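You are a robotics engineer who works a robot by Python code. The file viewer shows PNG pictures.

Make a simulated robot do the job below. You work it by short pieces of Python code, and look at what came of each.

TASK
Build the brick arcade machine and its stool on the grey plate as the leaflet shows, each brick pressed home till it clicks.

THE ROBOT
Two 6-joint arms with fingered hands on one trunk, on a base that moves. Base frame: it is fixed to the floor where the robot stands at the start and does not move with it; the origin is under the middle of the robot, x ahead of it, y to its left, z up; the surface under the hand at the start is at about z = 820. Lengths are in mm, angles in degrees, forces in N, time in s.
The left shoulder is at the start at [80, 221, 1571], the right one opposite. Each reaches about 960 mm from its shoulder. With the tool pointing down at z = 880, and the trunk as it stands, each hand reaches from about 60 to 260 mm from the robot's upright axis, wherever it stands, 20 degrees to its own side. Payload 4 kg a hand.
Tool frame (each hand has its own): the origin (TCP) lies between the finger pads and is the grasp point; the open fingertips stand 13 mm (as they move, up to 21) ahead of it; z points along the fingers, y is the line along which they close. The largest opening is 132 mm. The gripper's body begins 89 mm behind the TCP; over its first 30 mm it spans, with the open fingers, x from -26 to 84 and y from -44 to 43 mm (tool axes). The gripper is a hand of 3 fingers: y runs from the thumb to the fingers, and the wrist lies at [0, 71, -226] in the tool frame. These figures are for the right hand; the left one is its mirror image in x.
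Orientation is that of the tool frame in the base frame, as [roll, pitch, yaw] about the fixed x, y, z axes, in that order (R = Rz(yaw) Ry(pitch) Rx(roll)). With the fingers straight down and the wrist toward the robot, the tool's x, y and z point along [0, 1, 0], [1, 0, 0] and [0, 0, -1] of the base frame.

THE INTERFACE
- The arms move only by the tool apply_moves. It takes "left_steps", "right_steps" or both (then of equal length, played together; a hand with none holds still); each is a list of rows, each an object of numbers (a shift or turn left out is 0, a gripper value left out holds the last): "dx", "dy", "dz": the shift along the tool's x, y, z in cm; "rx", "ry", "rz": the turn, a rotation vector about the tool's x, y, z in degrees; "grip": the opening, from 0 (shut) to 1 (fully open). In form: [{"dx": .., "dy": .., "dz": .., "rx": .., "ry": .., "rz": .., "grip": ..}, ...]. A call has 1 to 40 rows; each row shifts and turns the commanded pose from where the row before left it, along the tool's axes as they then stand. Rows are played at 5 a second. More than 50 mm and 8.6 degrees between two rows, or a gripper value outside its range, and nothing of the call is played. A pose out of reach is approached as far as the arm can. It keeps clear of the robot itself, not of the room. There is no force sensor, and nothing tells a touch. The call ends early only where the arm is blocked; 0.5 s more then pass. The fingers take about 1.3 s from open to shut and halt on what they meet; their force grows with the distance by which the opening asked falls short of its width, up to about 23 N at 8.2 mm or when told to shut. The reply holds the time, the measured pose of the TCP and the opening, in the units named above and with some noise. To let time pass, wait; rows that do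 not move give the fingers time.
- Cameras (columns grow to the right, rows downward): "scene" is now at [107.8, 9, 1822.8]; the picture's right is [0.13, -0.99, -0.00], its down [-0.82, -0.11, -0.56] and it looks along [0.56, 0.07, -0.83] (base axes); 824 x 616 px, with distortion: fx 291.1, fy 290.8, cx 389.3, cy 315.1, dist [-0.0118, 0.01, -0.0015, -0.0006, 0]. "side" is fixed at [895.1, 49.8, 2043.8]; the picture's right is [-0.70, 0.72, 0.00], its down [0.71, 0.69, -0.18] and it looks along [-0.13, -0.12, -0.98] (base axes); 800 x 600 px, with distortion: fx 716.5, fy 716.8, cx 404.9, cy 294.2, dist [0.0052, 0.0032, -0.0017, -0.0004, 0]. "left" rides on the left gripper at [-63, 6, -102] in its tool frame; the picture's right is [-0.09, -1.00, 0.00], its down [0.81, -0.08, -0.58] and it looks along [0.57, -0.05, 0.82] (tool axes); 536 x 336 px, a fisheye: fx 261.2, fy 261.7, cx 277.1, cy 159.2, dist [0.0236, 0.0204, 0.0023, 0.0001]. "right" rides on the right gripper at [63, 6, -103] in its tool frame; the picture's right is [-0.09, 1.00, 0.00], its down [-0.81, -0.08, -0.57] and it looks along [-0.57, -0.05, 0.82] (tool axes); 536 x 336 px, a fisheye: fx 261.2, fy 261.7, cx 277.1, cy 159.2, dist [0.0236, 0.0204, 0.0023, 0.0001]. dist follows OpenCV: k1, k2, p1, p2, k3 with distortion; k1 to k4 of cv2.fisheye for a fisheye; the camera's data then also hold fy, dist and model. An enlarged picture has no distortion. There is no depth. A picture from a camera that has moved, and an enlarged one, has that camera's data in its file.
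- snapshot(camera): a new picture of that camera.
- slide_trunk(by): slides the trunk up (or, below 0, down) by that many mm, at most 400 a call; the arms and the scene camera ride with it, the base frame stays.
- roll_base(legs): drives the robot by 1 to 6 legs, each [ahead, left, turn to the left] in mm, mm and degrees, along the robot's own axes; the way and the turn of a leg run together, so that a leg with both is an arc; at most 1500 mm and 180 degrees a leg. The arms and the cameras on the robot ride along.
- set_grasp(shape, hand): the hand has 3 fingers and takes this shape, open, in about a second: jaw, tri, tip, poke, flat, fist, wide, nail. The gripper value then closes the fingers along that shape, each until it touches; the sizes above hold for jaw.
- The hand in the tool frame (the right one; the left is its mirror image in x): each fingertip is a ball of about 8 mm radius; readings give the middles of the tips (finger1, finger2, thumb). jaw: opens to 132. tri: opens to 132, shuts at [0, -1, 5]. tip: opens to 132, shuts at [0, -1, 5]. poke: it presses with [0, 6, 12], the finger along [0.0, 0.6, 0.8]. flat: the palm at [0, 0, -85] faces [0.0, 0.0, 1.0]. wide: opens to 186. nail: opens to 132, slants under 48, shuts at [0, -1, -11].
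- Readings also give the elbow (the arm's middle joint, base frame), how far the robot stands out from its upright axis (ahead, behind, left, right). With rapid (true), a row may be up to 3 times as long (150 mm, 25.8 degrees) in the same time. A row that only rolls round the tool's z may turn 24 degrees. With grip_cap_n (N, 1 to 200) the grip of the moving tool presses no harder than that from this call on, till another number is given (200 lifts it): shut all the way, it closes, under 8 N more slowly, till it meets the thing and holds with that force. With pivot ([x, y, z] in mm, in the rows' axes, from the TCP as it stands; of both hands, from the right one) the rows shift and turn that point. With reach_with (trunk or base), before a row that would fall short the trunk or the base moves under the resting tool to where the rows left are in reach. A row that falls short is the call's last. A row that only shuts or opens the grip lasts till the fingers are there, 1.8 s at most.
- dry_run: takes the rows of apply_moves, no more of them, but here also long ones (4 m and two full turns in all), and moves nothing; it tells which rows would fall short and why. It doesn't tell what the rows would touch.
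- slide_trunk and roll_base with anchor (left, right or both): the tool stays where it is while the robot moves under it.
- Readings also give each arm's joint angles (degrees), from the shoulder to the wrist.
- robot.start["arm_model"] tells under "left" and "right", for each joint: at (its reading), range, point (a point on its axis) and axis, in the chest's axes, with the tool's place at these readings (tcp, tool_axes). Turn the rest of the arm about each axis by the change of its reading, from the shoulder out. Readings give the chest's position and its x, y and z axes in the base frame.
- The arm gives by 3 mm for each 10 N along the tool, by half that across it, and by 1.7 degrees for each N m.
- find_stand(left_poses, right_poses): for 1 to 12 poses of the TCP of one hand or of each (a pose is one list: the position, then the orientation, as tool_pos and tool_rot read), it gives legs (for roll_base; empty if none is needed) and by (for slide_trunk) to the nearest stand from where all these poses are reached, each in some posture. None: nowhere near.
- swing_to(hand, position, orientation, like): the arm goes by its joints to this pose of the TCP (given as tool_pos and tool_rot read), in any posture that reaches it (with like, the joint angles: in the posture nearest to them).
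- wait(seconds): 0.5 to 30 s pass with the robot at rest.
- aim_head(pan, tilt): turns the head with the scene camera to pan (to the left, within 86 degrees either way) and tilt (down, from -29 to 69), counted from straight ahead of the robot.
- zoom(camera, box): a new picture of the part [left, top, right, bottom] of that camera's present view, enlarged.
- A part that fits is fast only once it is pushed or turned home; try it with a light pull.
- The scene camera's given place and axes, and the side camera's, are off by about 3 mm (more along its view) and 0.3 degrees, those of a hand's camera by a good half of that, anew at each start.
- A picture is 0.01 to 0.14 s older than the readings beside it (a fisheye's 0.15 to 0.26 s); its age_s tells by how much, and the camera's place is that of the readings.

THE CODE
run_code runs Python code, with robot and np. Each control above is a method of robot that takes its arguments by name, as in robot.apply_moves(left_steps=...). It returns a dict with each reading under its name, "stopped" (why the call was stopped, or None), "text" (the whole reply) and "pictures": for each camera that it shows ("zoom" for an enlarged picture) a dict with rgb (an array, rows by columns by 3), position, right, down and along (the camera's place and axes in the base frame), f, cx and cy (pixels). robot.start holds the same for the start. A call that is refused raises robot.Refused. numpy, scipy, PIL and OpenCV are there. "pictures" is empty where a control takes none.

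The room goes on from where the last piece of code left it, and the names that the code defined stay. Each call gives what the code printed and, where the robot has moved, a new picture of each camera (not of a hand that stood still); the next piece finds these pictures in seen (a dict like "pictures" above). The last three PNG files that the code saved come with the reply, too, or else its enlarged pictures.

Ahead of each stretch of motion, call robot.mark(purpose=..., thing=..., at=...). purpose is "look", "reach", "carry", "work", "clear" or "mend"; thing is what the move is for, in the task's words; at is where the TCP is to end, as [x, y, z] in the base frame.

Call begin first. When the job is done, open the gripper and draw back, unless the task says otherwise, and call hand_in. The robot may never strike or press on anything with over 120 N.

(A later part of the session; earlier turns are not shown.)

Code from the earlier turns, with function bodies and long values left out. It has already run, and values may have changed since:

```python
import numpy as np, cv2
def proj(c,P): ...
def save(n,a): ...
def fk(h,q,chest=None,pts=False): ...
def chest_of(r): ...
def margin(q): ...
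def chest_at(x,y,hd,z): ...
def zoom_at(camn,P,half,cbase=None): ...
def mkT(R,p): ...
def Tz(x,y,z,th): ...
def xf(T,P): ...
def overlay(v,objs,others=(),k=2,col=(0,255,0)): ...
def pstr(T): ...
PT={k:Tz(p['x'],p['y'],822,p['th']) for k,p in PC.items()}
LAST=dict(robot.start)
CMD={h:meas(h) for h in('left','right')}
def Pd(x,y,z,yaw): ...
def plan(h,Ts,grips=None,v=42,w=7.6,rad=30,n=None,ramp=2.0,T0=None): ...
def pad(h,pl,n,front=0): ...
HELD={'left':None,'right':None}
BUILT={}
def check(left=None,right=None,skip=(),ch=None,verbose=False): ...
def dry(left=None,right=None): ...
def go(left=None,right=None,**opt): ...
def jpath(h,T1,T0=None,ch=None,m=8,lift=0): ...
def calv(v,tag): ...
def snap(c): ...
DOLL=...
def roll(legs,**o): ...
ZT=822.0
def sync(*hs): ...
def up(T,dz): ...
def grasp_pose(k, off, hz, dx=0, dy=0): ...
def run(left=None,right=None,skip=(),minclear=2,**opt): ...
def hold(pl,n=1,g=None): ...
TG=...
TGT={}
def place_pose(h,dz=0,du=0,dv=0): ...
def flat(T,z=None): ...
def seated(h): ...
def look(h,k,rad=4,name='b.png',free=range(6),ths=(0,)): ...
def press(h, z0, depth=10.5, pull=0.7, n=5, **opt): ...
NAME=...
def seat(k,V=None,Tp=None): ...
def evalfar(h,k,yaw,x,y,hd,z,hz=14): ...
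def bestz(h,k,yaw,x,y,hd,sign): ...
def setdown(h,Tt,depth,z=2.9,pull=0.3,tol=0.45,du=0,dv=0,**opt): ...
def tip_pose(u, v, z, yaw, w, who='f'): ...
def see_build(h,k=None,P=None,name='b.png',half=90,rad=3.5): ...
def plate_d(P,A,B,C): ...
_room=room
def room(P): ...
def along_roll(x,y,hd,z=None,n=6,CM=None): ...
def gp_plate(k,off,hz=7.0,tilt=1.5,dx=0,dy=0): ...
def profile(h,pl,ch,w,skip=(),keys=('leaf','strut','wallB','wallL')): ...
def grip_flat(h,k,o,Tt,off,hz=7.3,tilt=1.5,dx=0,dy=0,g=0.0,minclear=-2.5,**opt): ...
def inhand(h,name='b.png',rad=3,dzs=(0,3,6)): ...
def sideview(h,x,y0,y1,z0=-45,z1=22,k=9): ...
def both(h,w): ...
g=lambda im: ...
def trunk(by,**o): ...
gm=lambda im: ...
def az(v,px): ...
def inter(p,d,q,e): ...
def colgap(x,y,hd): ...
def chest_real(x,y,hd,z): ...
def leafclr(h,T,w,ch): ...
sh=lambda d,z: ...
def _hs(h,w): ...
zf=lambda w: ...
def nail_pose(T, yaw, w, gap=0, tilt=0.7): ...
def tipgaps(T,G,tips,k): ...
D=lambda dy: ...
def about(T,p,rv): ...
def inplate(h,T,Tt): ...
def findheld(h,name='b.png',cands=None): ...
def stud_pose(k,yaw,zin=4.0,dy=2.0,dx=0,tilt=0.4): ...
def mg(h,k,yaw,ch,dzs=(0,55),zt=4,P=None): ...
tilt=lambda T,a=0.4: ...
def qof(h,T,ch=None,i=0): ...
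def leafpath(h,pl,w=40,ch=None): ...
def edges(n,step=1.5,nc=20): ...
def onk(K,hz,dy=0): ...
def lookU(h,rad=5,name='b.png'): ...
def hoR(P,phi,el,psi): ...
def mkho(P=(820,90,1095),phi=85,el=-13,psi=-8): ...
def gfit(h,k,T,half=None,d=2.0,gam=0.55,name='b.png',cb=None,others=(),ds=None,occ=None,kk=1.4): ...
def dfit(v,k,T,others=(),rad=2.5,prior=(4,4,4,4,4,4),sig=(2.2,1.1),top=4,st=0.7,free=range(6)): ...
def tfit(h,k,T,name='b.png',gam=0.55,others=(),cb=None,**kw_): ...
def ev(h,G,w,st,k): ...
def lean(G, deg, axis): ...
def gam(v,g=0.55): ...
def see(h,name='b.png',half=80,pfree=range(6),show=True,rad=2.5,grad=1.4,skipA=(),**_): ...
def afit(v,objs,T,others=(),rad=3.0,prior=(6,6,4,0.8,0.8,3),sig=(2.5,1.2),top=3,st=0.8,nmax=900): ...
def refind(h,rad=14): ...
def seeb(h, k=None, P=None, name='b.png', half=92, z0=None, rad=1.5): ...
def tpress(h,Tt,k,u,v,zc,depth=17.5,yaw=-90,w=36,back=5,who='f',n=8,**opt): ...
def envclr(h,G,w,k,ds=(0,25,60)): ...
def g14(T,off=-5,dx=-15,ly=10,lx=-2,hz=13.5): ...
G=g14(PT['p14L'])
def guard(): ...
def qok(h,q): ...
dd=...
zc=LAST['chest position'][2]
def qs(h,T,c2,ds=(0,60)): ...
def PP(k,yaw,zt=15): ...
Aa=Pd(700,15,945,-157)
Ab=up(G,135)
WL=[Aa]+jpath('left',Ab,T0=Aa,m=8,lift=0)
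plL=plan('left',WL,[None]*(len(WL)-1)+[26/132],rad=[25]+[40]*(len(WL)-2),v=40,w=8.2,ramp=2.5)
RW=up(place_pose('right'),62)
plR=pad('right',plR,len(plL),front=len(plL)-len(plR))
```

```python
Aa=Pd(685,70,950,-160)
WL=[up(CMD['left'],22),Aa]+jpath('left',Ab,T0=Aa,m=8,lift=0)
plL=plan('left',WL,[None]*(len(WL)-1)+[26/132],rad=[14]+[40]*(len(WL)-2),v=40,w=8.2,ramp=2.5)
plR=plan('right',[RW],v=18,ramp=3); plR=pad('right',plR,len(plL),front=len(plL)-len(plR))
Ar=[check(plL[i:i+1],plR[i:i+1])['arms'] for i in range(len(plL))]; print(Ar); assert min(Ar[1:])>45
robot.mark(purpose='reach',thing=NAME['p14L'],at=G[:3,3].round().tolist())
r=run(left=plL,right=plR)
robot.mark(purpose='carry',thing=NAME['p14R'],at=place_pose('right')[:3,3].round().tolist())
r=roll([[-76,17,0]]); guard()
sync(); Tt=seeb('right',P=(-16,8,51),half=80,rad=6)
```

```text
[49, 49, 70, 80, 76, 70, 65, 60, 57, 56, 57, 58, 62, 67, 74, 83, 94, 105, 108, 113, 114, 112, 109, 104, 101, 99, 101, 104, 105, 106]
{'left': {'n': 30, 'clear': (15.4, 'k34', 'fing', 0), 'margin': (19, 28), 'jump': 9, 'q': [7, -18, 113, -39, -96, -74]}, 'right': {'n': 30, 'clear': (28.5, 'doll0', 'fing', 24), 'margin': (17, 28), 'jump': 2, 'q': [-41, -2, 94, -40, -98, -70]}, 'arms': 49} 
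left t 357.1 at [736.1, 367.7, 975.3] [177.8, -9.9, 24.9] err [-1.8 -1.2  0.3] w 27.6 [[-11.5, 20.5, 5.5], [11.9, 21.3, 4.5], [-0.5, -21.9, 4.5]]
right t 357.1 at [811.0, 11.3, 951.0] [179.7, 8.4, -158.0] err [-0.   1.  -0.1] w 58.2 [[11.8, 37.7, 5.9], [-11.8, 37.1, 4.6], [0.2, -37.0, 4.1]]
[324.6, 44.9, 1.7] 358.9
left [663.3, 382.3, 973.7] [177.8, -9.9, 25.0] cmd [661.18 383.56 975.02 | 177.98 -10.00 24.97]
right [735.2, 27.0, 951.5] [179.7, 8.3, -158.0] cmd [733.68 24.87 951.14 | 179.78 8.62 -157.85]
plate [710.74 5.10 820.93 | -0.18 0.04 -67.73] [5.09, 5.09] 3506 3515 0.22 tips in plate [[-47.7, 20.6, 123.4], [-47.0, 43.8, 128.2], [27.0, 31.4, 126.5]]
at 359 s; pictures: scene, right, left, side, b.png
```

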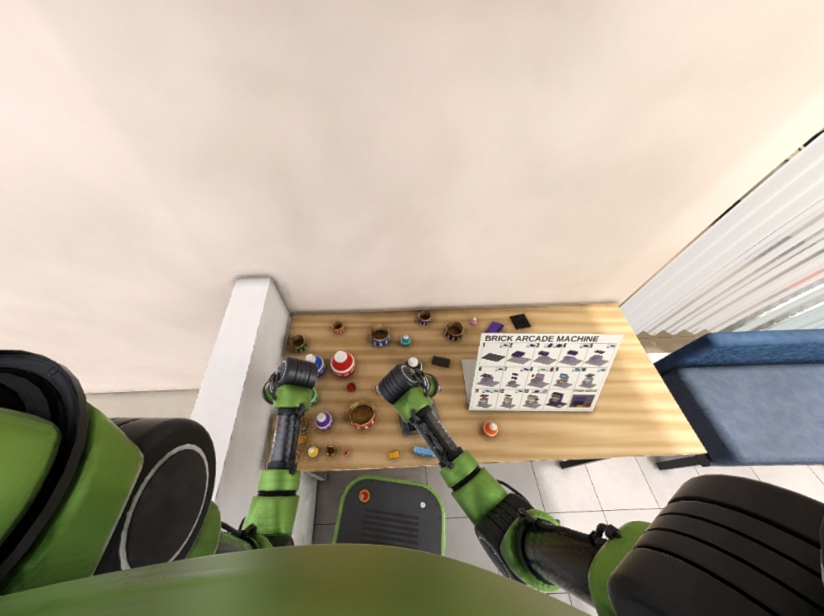

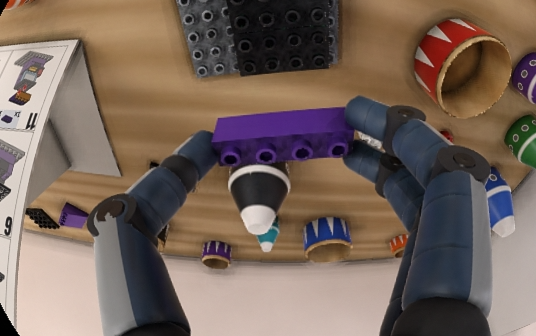

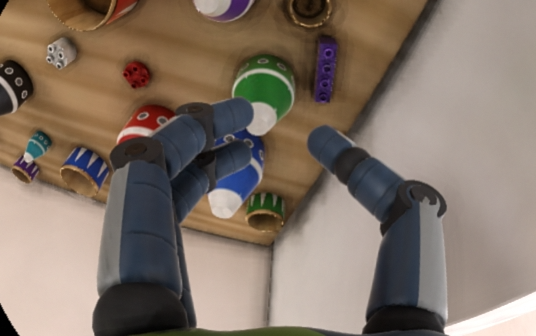

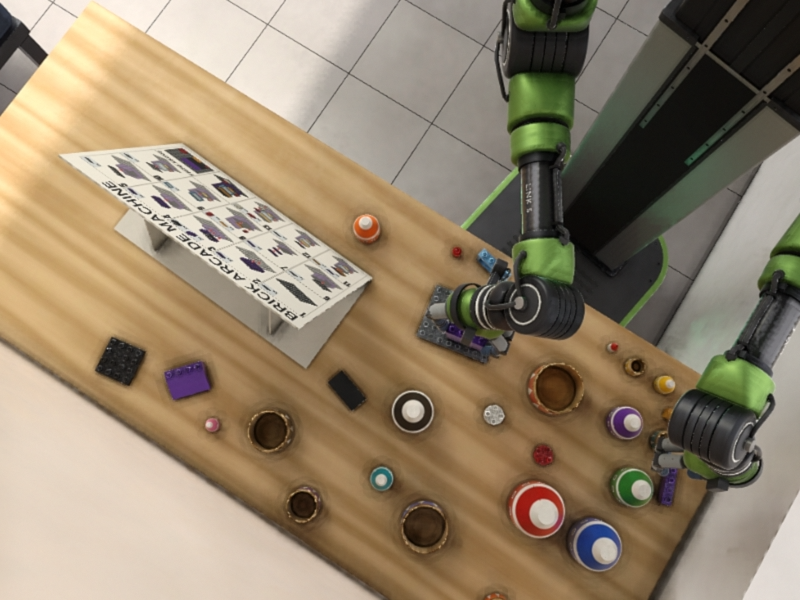

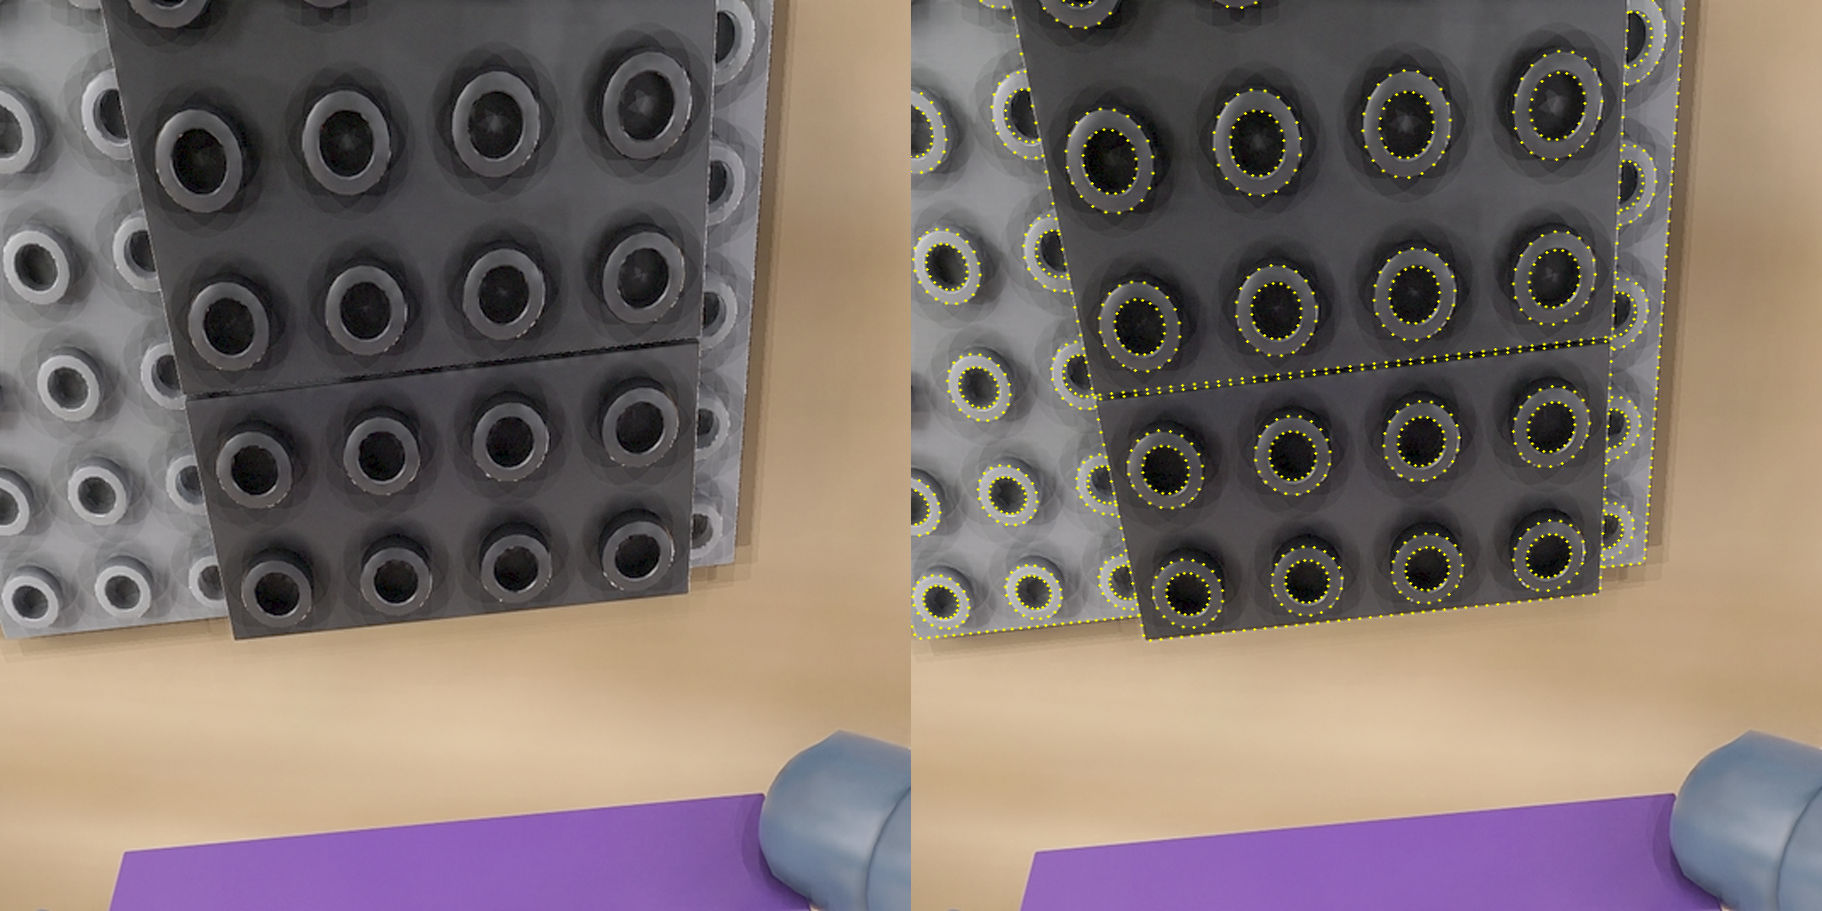

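```python
o,TtL=look('left','p14L',rad=6,name=None); cb=snap('left')
v=calv(zoom_at('left',np.array([680,420,840.]),110,cb),'left'); im=overlay(gam(v,0.7),[('p14L',o['T'])],k=1.4)
def drawP(im,v,P,k=1.4,col=(255,255,0)):
    for u in (proj(v,np.asarray(P,float))+0.5)*k-0.5:
        if abs(u[0])<1e4 and abs(u[1])<1e4: cv2.circle(im,(int(u[0]*16),int(u[1]*16)),16,col,-1,cv2.LINE_AA,4)
def dollpts(i):
    x,y,r,h,cone=DOLL[i]; prof=[(r,0)]+([(r*(1-0.7*t),h*(0.42+0.58*t)) for t in(0,0.33,0.66,1)] if cone else [(r,h)])
    return [(x+ri*np.cos(a),y+ri*np.sin(a),ZT+hi) for ri,hi in prof for a in np.arange(0,6.28,0.15)]
for i in(6,10,7): drawP(im,v,dollpts(i))
drawP(im,v,[(469+0.9788*s,450+0.2048*s,ZT) for s in np.arange(50,500,5)],col=(255,0,0)); save('b.png',im)
```

```text
p14L [669.96 432.87 820.74 | 0.21 0.17 29.95] was [666.44 432.06 822.00 | 0.00 0.00 29.89] s 7.3 361 361 0.01 | in tool [-0.56 -46.95 154.53 | -176.66 -9.89 -5.40]
at 359 s; pictures: b.png
```

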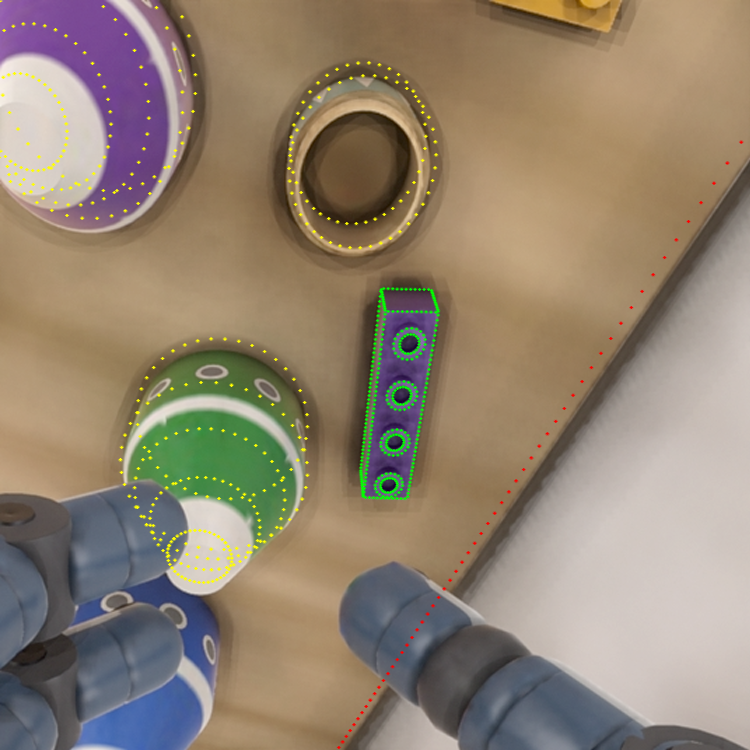

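```python
PT['p14L']=flat(o['T'],o['T'][2,3]); CMD['left']=TtL
for i in(6,7,10,15,16): d=DOLL[i]; DOLL[i]=(d[0]+3.3,d[1]+0.8)+d[2:]
PT['o14'][:2,3]+=[3.3,0.8]
_room_old=_room
def _room(P):
    D=_room_old(P); dl=-((P[:,0]-469)*(-0.2048)+(P[:,1]-450)*0.9788)+5; dz=P[:,2]-1090; D['wallL']=np.where((dl>0)&(dz>0),np.hypot(dl,dz),np.maximum(dl,dz)); return D
for lx in(-4,-6,-8): G=g14(PT['p14L'],off=-3,dx=-14,ly=10,lx=lx); print(lx,[check(left=[(up(G,d),25/132)],skip=('p14L',))['left']['clear'][:2] for d in(0,15,40)])
G=g14(PT['p14L'],off=-3,dx=-14,ly=10,lx=-6)
plL=hold(plan('left',[up(G,85),up(G,45)],[None,25/132],rad=20,v=16,ramp=2.5),5)
CMD['right']=Tt; P=place_pose('right',8); plR=hold(plan('right',[up(P,20),P],rad=10,v=14,ramp=2.5),5)
r=run(left=plL,right=plR); Tt=see('right',rad=2,half=85)
```

```text
-4 [(1.2, 'doll6'), (4.9, 'doll6'), (9.0, 'wallL')]
-6 [(2.1, 'doll6'), (5.4, 'doll6'), (7.5, 'wallL')]
-8 [(2.5, 'doll6'), (5.5, 'doll6'), (6.0, 'wallL')]
{'left': {'n': 15, 'clear': (7.4, 'wallL', 'fing', 7), 'margin': (20, 0), 'jump': 3, 'q': [20, -16, 96, -36, -77, -74]}, 'right': {'n': 12, 'clear': (4.2, 'k24', 'held', 6), 'margin': (17, 0), 'jump': 2, 'q': [-42, -1, 84, -40, -92, -63]}, 'arms': 109} 
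left t 362.0 at [657.0, 423.9, 883.8] [174.1, -9.8, 27.4] err [-0.2 -1.5  0.1] w 24.4 [[-11.7, 20.3, 5.4], [12.2, 20.0, 5.0], [-0.5, -21.9, 4.5]]
right t 362.0 at [726.0, 26.8, 896.0] [179.7, 8.4, -158.0] err [-2.1 -0.5 -0.6] w 58.2 [[11.8, 37.7, 5.9], [-11.8, 37.1, 4.6], [0.2, -37.0, 4.1]]
off target [1.75 2.51 7.09 | 0.31 0.35 -0.01] | in hand [2.59 2.03 16.29 | 171.90 0.03 -90.32] | plate [707.80 5.03 821.44 | 0.10 -0.06 -67.57]
   tool [727.69 26.41 896.24 | 179.63 8.51 -157.94] cmd [728.06 27.33 896.56 | 179.76 8.54 -157.94] score 5.23 n 2032 2072 0.17 tips [[-35.7, -10.4, 9.0], [-35.0, 12.8, 13.6], [39.1, 0.4, 12.4]]
at 362 s; pictures: scene, right, left, side, b.png
```

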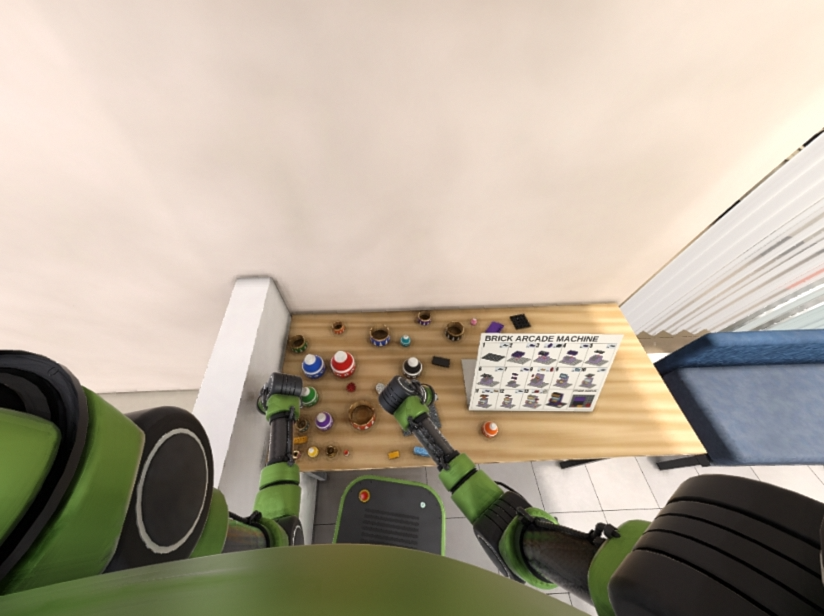

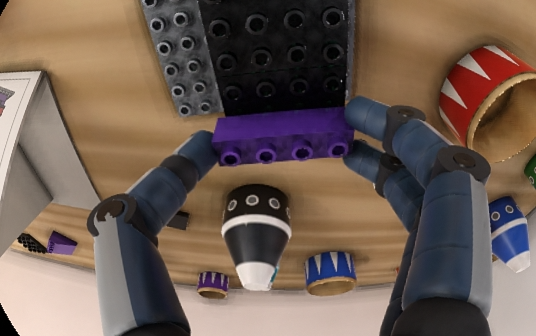

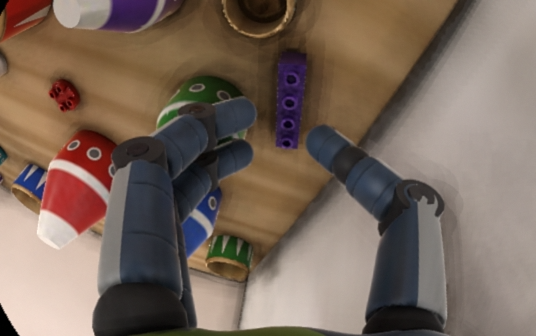

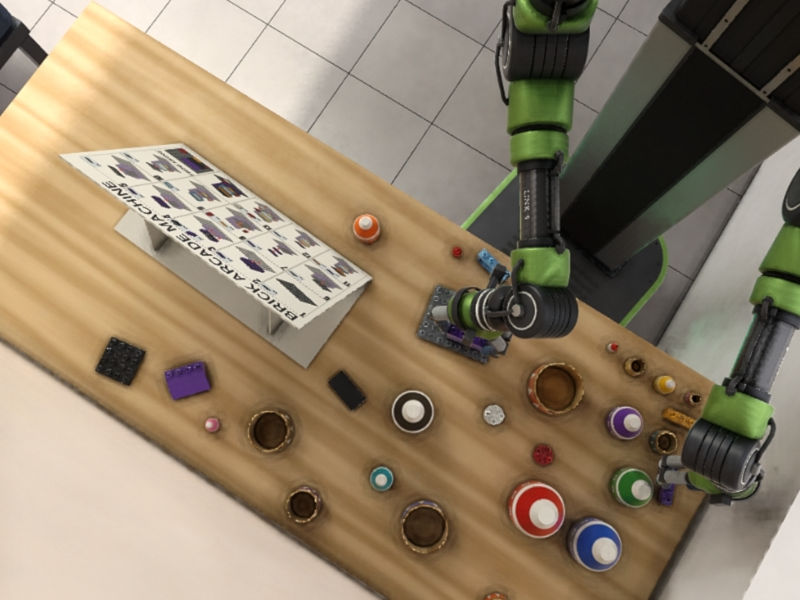

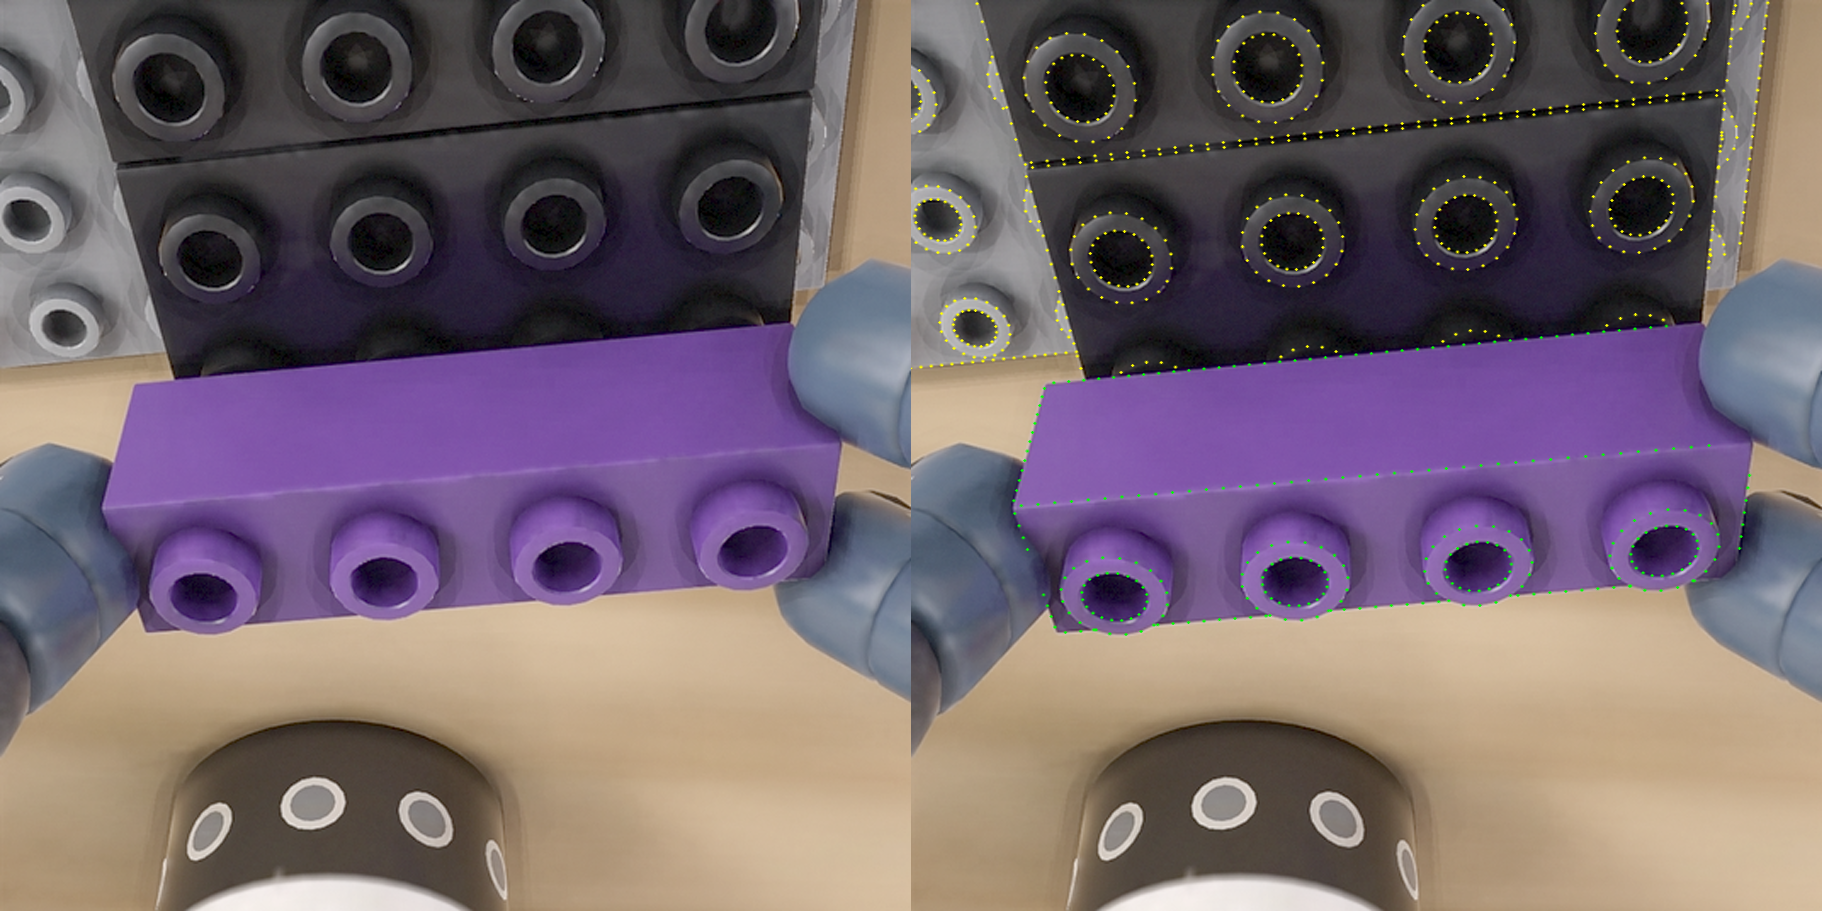

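```python
def engage(h,Tt,z=2.9,du=0,dv=0,settle=5,mid=5.8,**kwargs):
    CMD[h]=Tt; mid=max(min(see.E[2,3],mid),z+0.8); A_=place_pose(h,mid,du,dv); far=np.hypot(see.E[0,3]-du,see.E[1,3]-dv)>1.2
    pl=hold(plan(h,[A_],n=2,ramp=0.5),2 if far else 0); pl=hold(pl+plan(h,[place_pose(h,z,du,dv)],n=2,ramp=0.5,T0=A_),settle)
    r=go(**{h:pl}); return see(h,**kwargs)
Tt=engage('right',Tt,rad=1.5,half=85)
```

```text
right t 364.3 at [723.3, 28.5, 893.2] [-179.9, 8.3, -157.9] err [-1.5  1.3  1.1] w 58.2 [[11.8, 37.7, 5.9], [-11.8, 37.1, 4.6], [0.2, -37.0, 4.1]]
off target [-0.08 0.20 3.35 | 0.01 -0.15 -0.06] | in hand [2.60 1.99 16.16 | 171.79 0.02 -90.32] | plate [708.20 5.93 821.86 | 0.09 -0.02 -67.65]
   tool [725.33 28.25 892.82 | -179.91 8.31 -158.01] cmd [724.76 27.20 892.06 | 179.99 8.20 -157.88] score 5.25 n 2024 2037 0.18 tips [[-35.8, -10.4, 8.9], [-35.0, 12.8, 13.5], [39.0, 0.4, 12.2]]
at 364 s; pictures: scene, right, side, b.png
```

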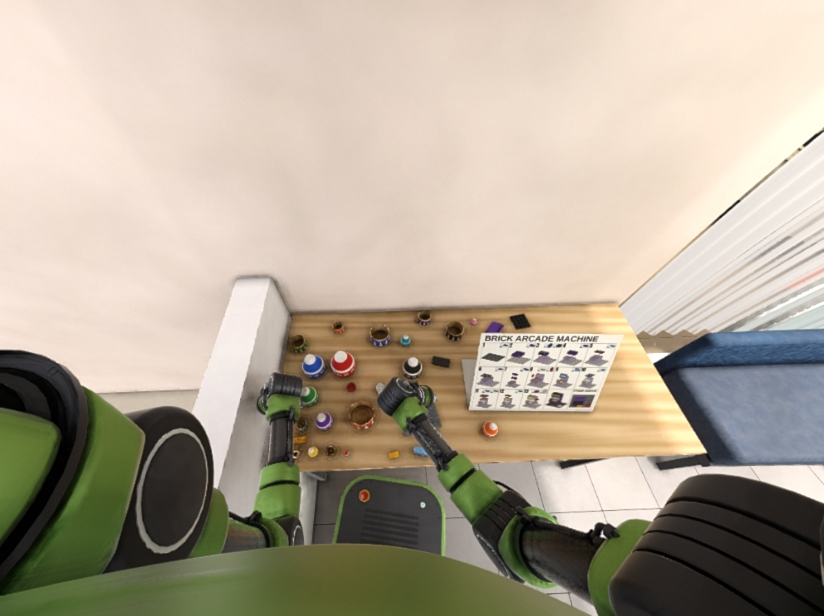

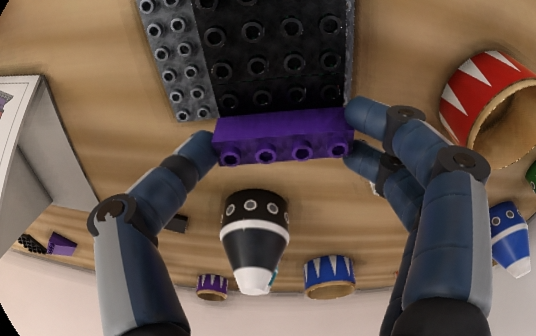

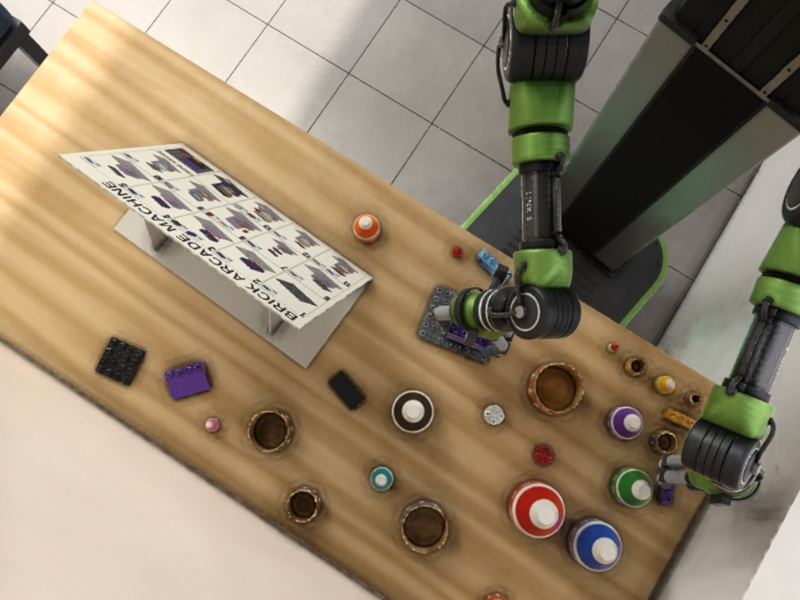

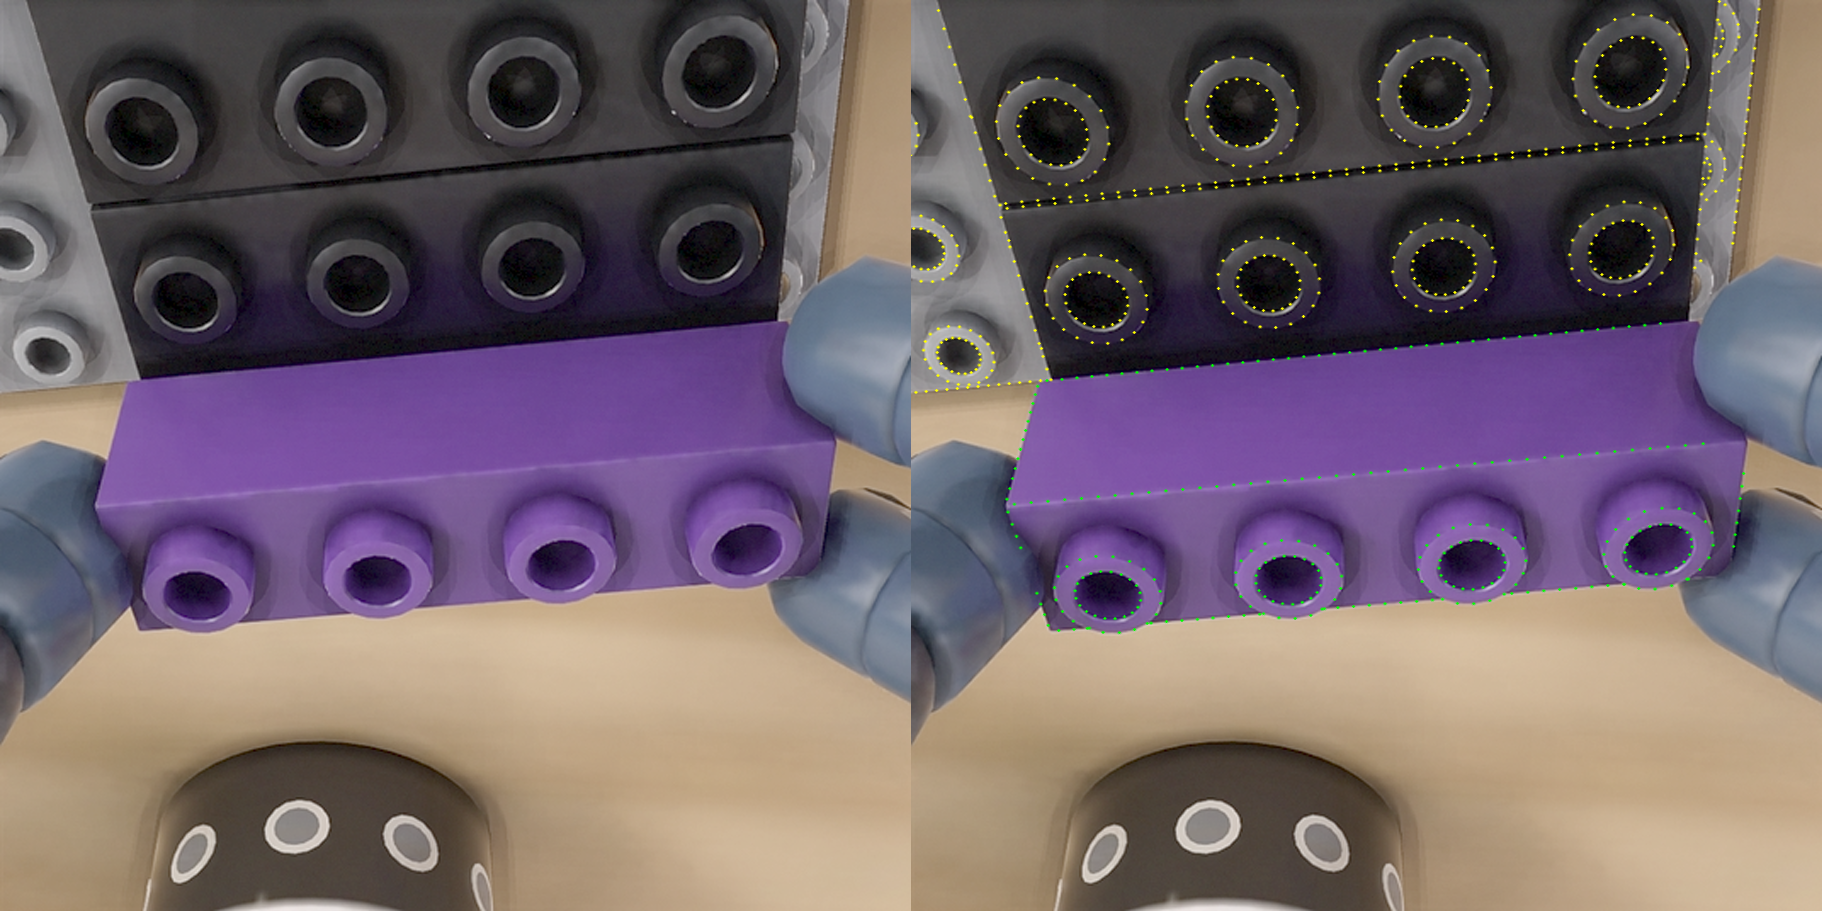

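```python
press('right',2.9,depth=8.5,pull=0.3,grip_cap_n=20); Tt=see('right',rad=2,half=85); seat('p14R')
```

```text
right t 367.5 at [723.2, 27.9, 890.3] [-179.9, 8.3, -157.9] err [-1.6  0.7  0.8] w 50.1 [[11.8, 37.7, 5.9], [-11.2, 27.3, 2.5], [0.3, -30.9, 2.8]]
off target [-4.05 1.50 -0.99 | 2.59 -1.86 -0.55] | in hand [-0.15 6.36 16.96 | 174.83 1.67 -89.57] | plate [709.16 7.23 821.11 | 0.66 0.23 -68.04]
   tool [724.81 28.09 888.44 | -179.96 8.41 -157.94] cmd [724.76 27.20 889.46 | 179.99 8.20 -157.88] score 3.29 n 1173 2040 0.33 tips [[-30.9, -13.2, 10.8], [-20.6, 9.5, 16.0], [37.7, -1.3, 13.0]]
seat p14R ['z 1.09 tilt [ 0.35 -0.28] n 160', 'z 1.05 tilt [-1.05 -0.26] n 145']
at 368 s; pictures: scene, right, side, b.png
```

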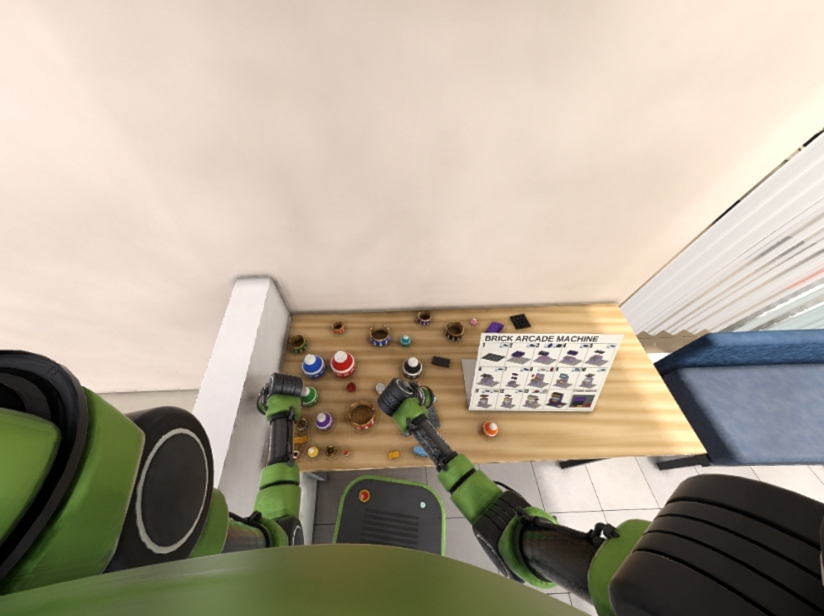

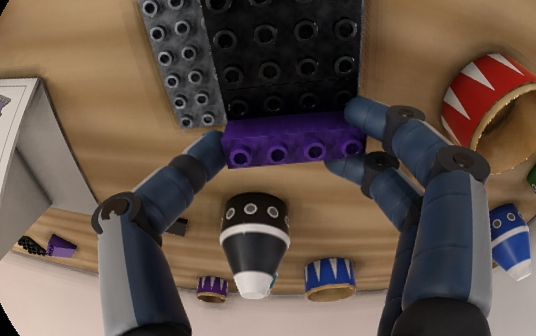

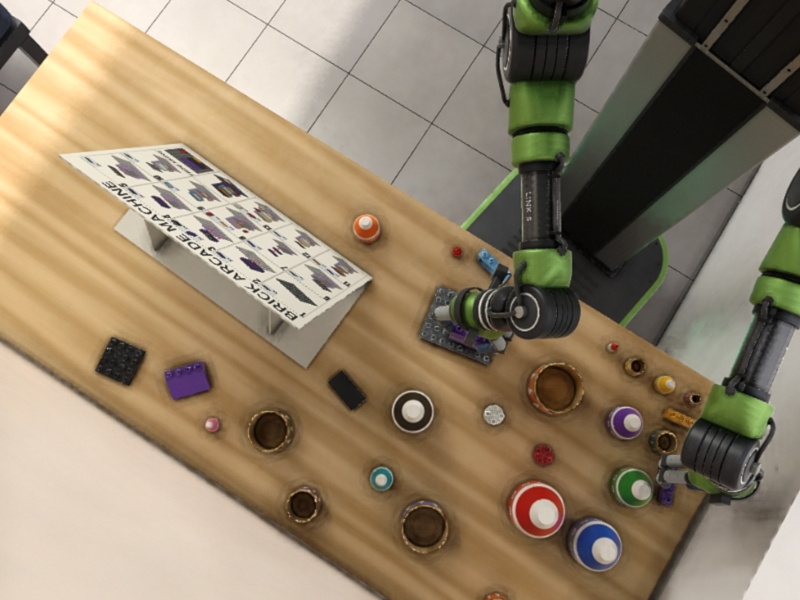

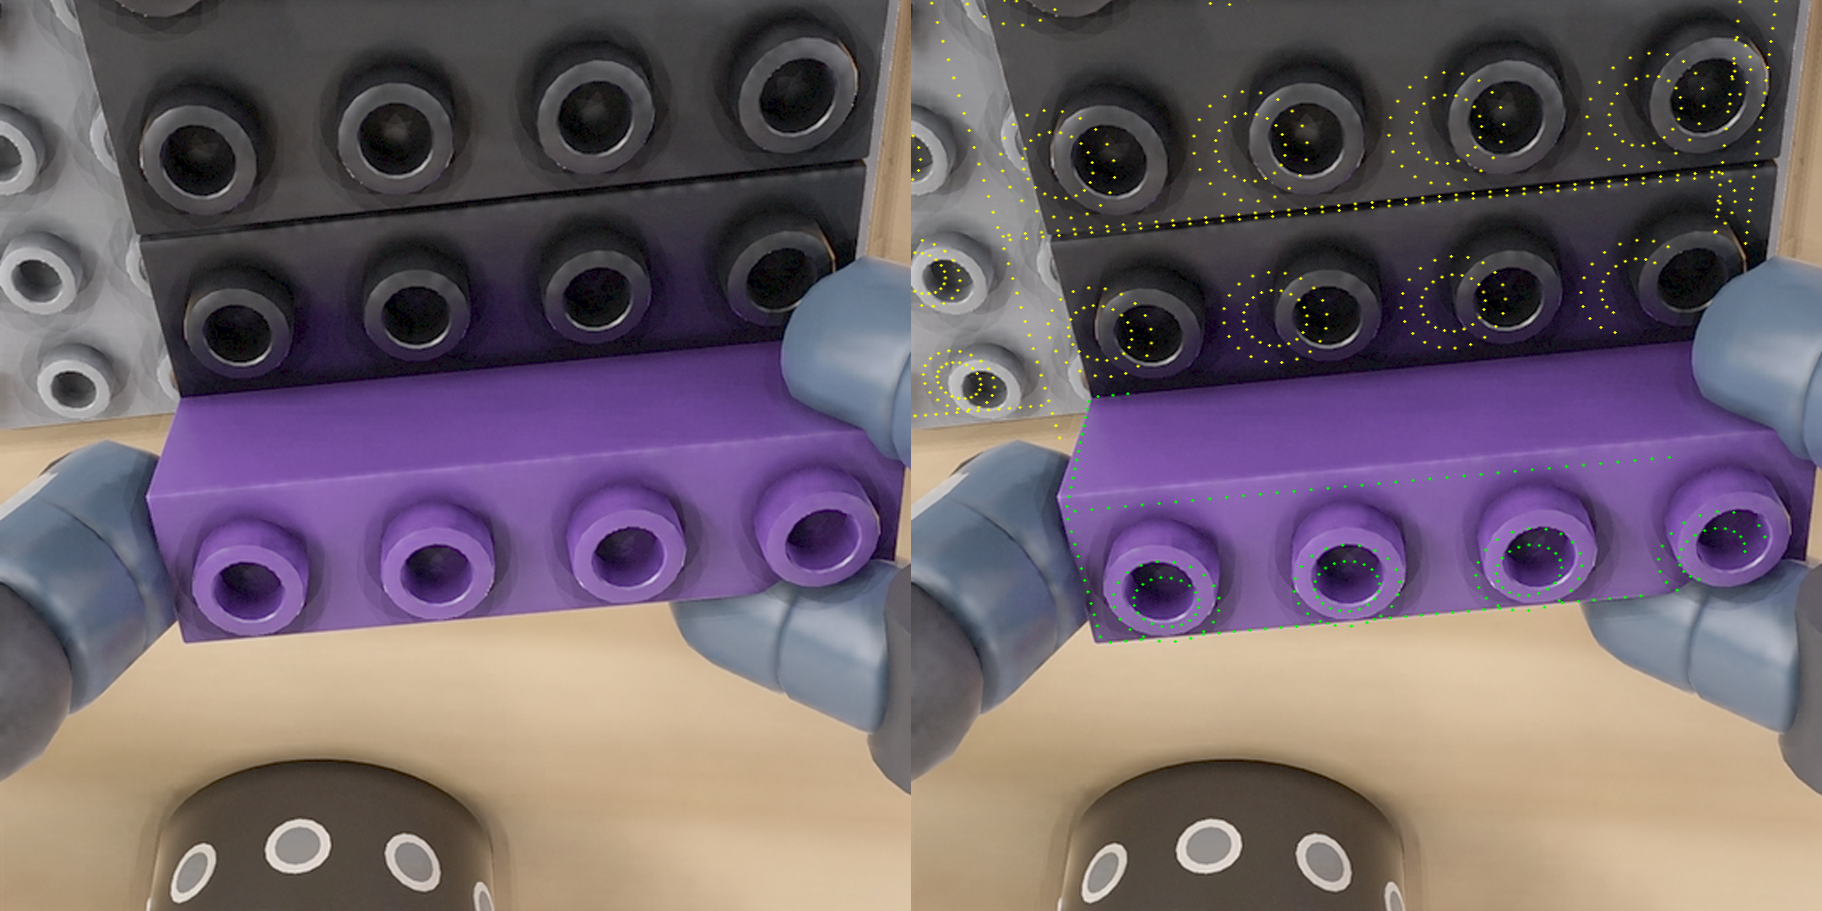

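```python
BUILT['p14R']=TGT['p14R']; svH=HELD['right']; HELD['right']=None
PT['plate']=Tz(708.2,5.9,821.8,-67.6)@Tz(-5,1,0,0)
Tt=seeb('right','p14R',rad=4,half=88,z0=0)
```

```text
plate [707.44 10.38 822.98 | 1.13 -1.02 -67.68] [5.09, 5.09] 2005 2037 0.17 tips in plate [[-46.5, 13.3, 58.5], [-35.9, 35.6, 64.6], [22.2, 24.0, 61.8]]
p14R off target [-0.09 0.49 0.99 | 8.60 0.40 -0.00] 5.2
at 368 s; pictures: b.png
```

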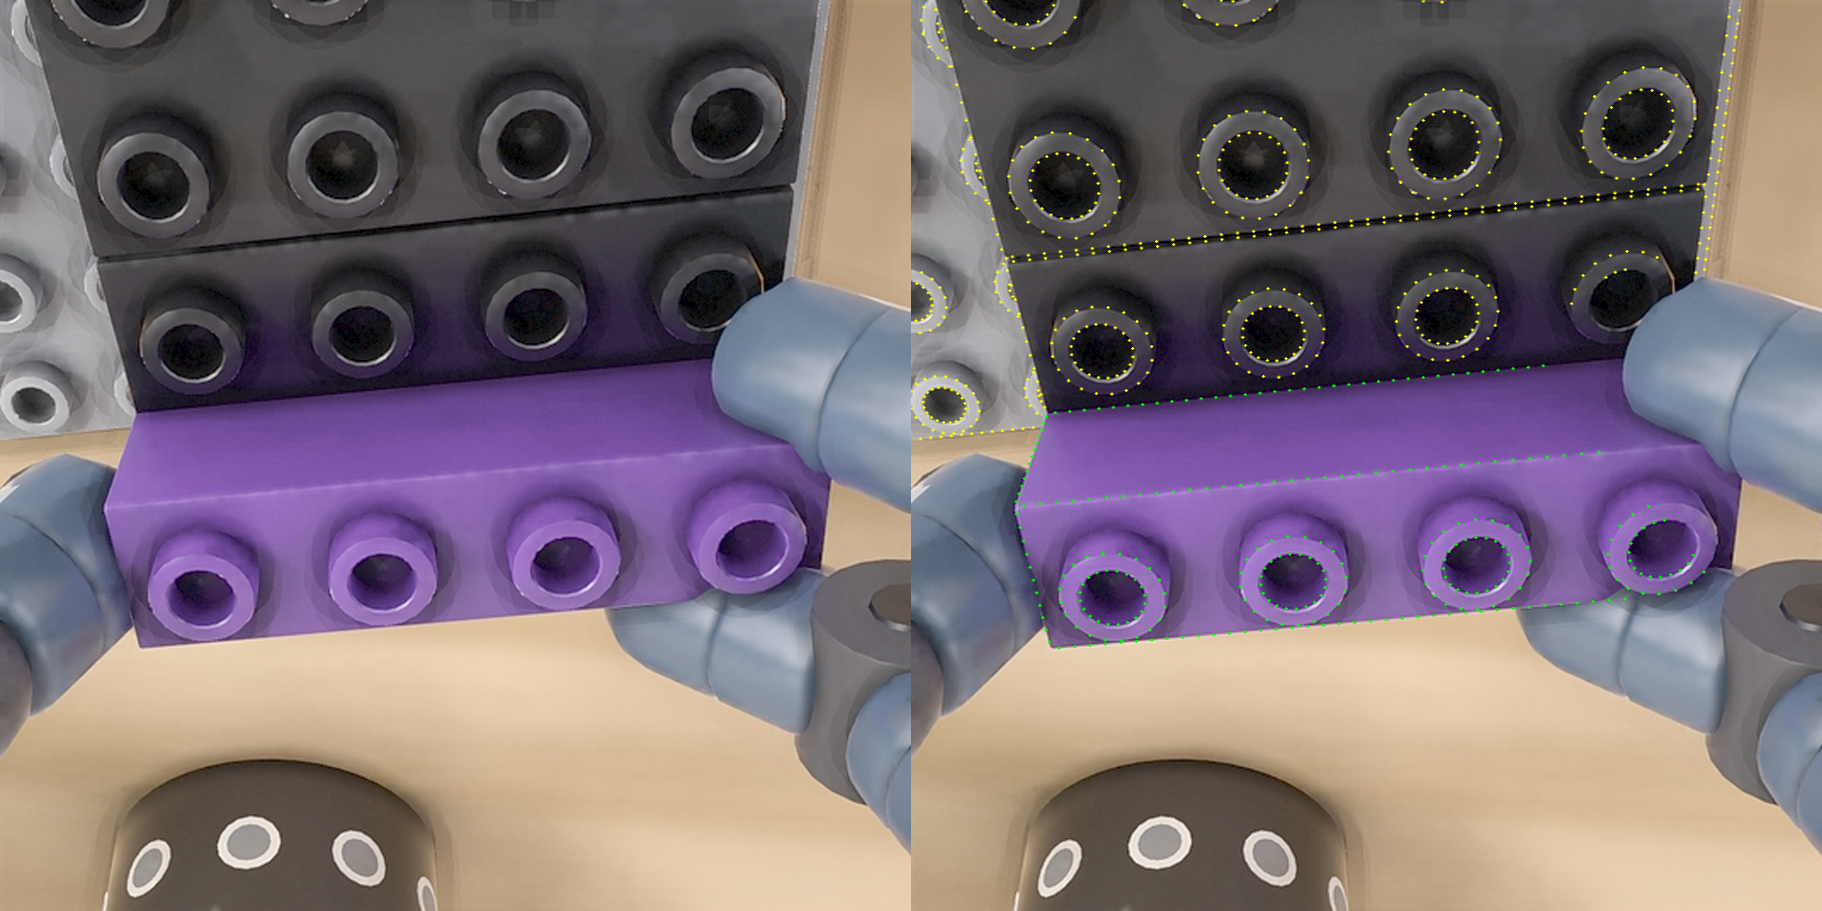

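```python
robot.mark(purpose='mend',thing=NAME['p14R'],at=CMD['right'][:3,3].round().tolist())
C=up(CMD['right'],-0.8); r=go(right=[(C,54/132),(C,60/132),(C,66/132),(C,76/132),(C,None)])
PT['plate']=flat(PT['plate'],821.8); Tt=seeb('right','p14R',rad=5,half=88,z0=1)
```

```text
right t 369.9 at [722.5, 28.5, 888.9] [-179.8, 8.3, -157.9] err [-2.3  1.3  0.2] w 79.4 [[11.8, 56.5, 3.8], [-11.9, 47.1, 5.1], [0.1, -46.4, 4.3]]
plate [704.16 12.18 820.91 | 0.76 -0.65 -67.90] [2.16, 2.12] 992 2117 0.22 tips in plate [[-63.8, 15.1, 62.6], [-54.4, 38.8, 64.3], [39.1, 26.7, 62.8]]
p14R off target [-0.98 -0.86 0.69 | 10.62 6.47 -2.85] 2.79
at 371 s; pictures: scene, right, side, b.png
```

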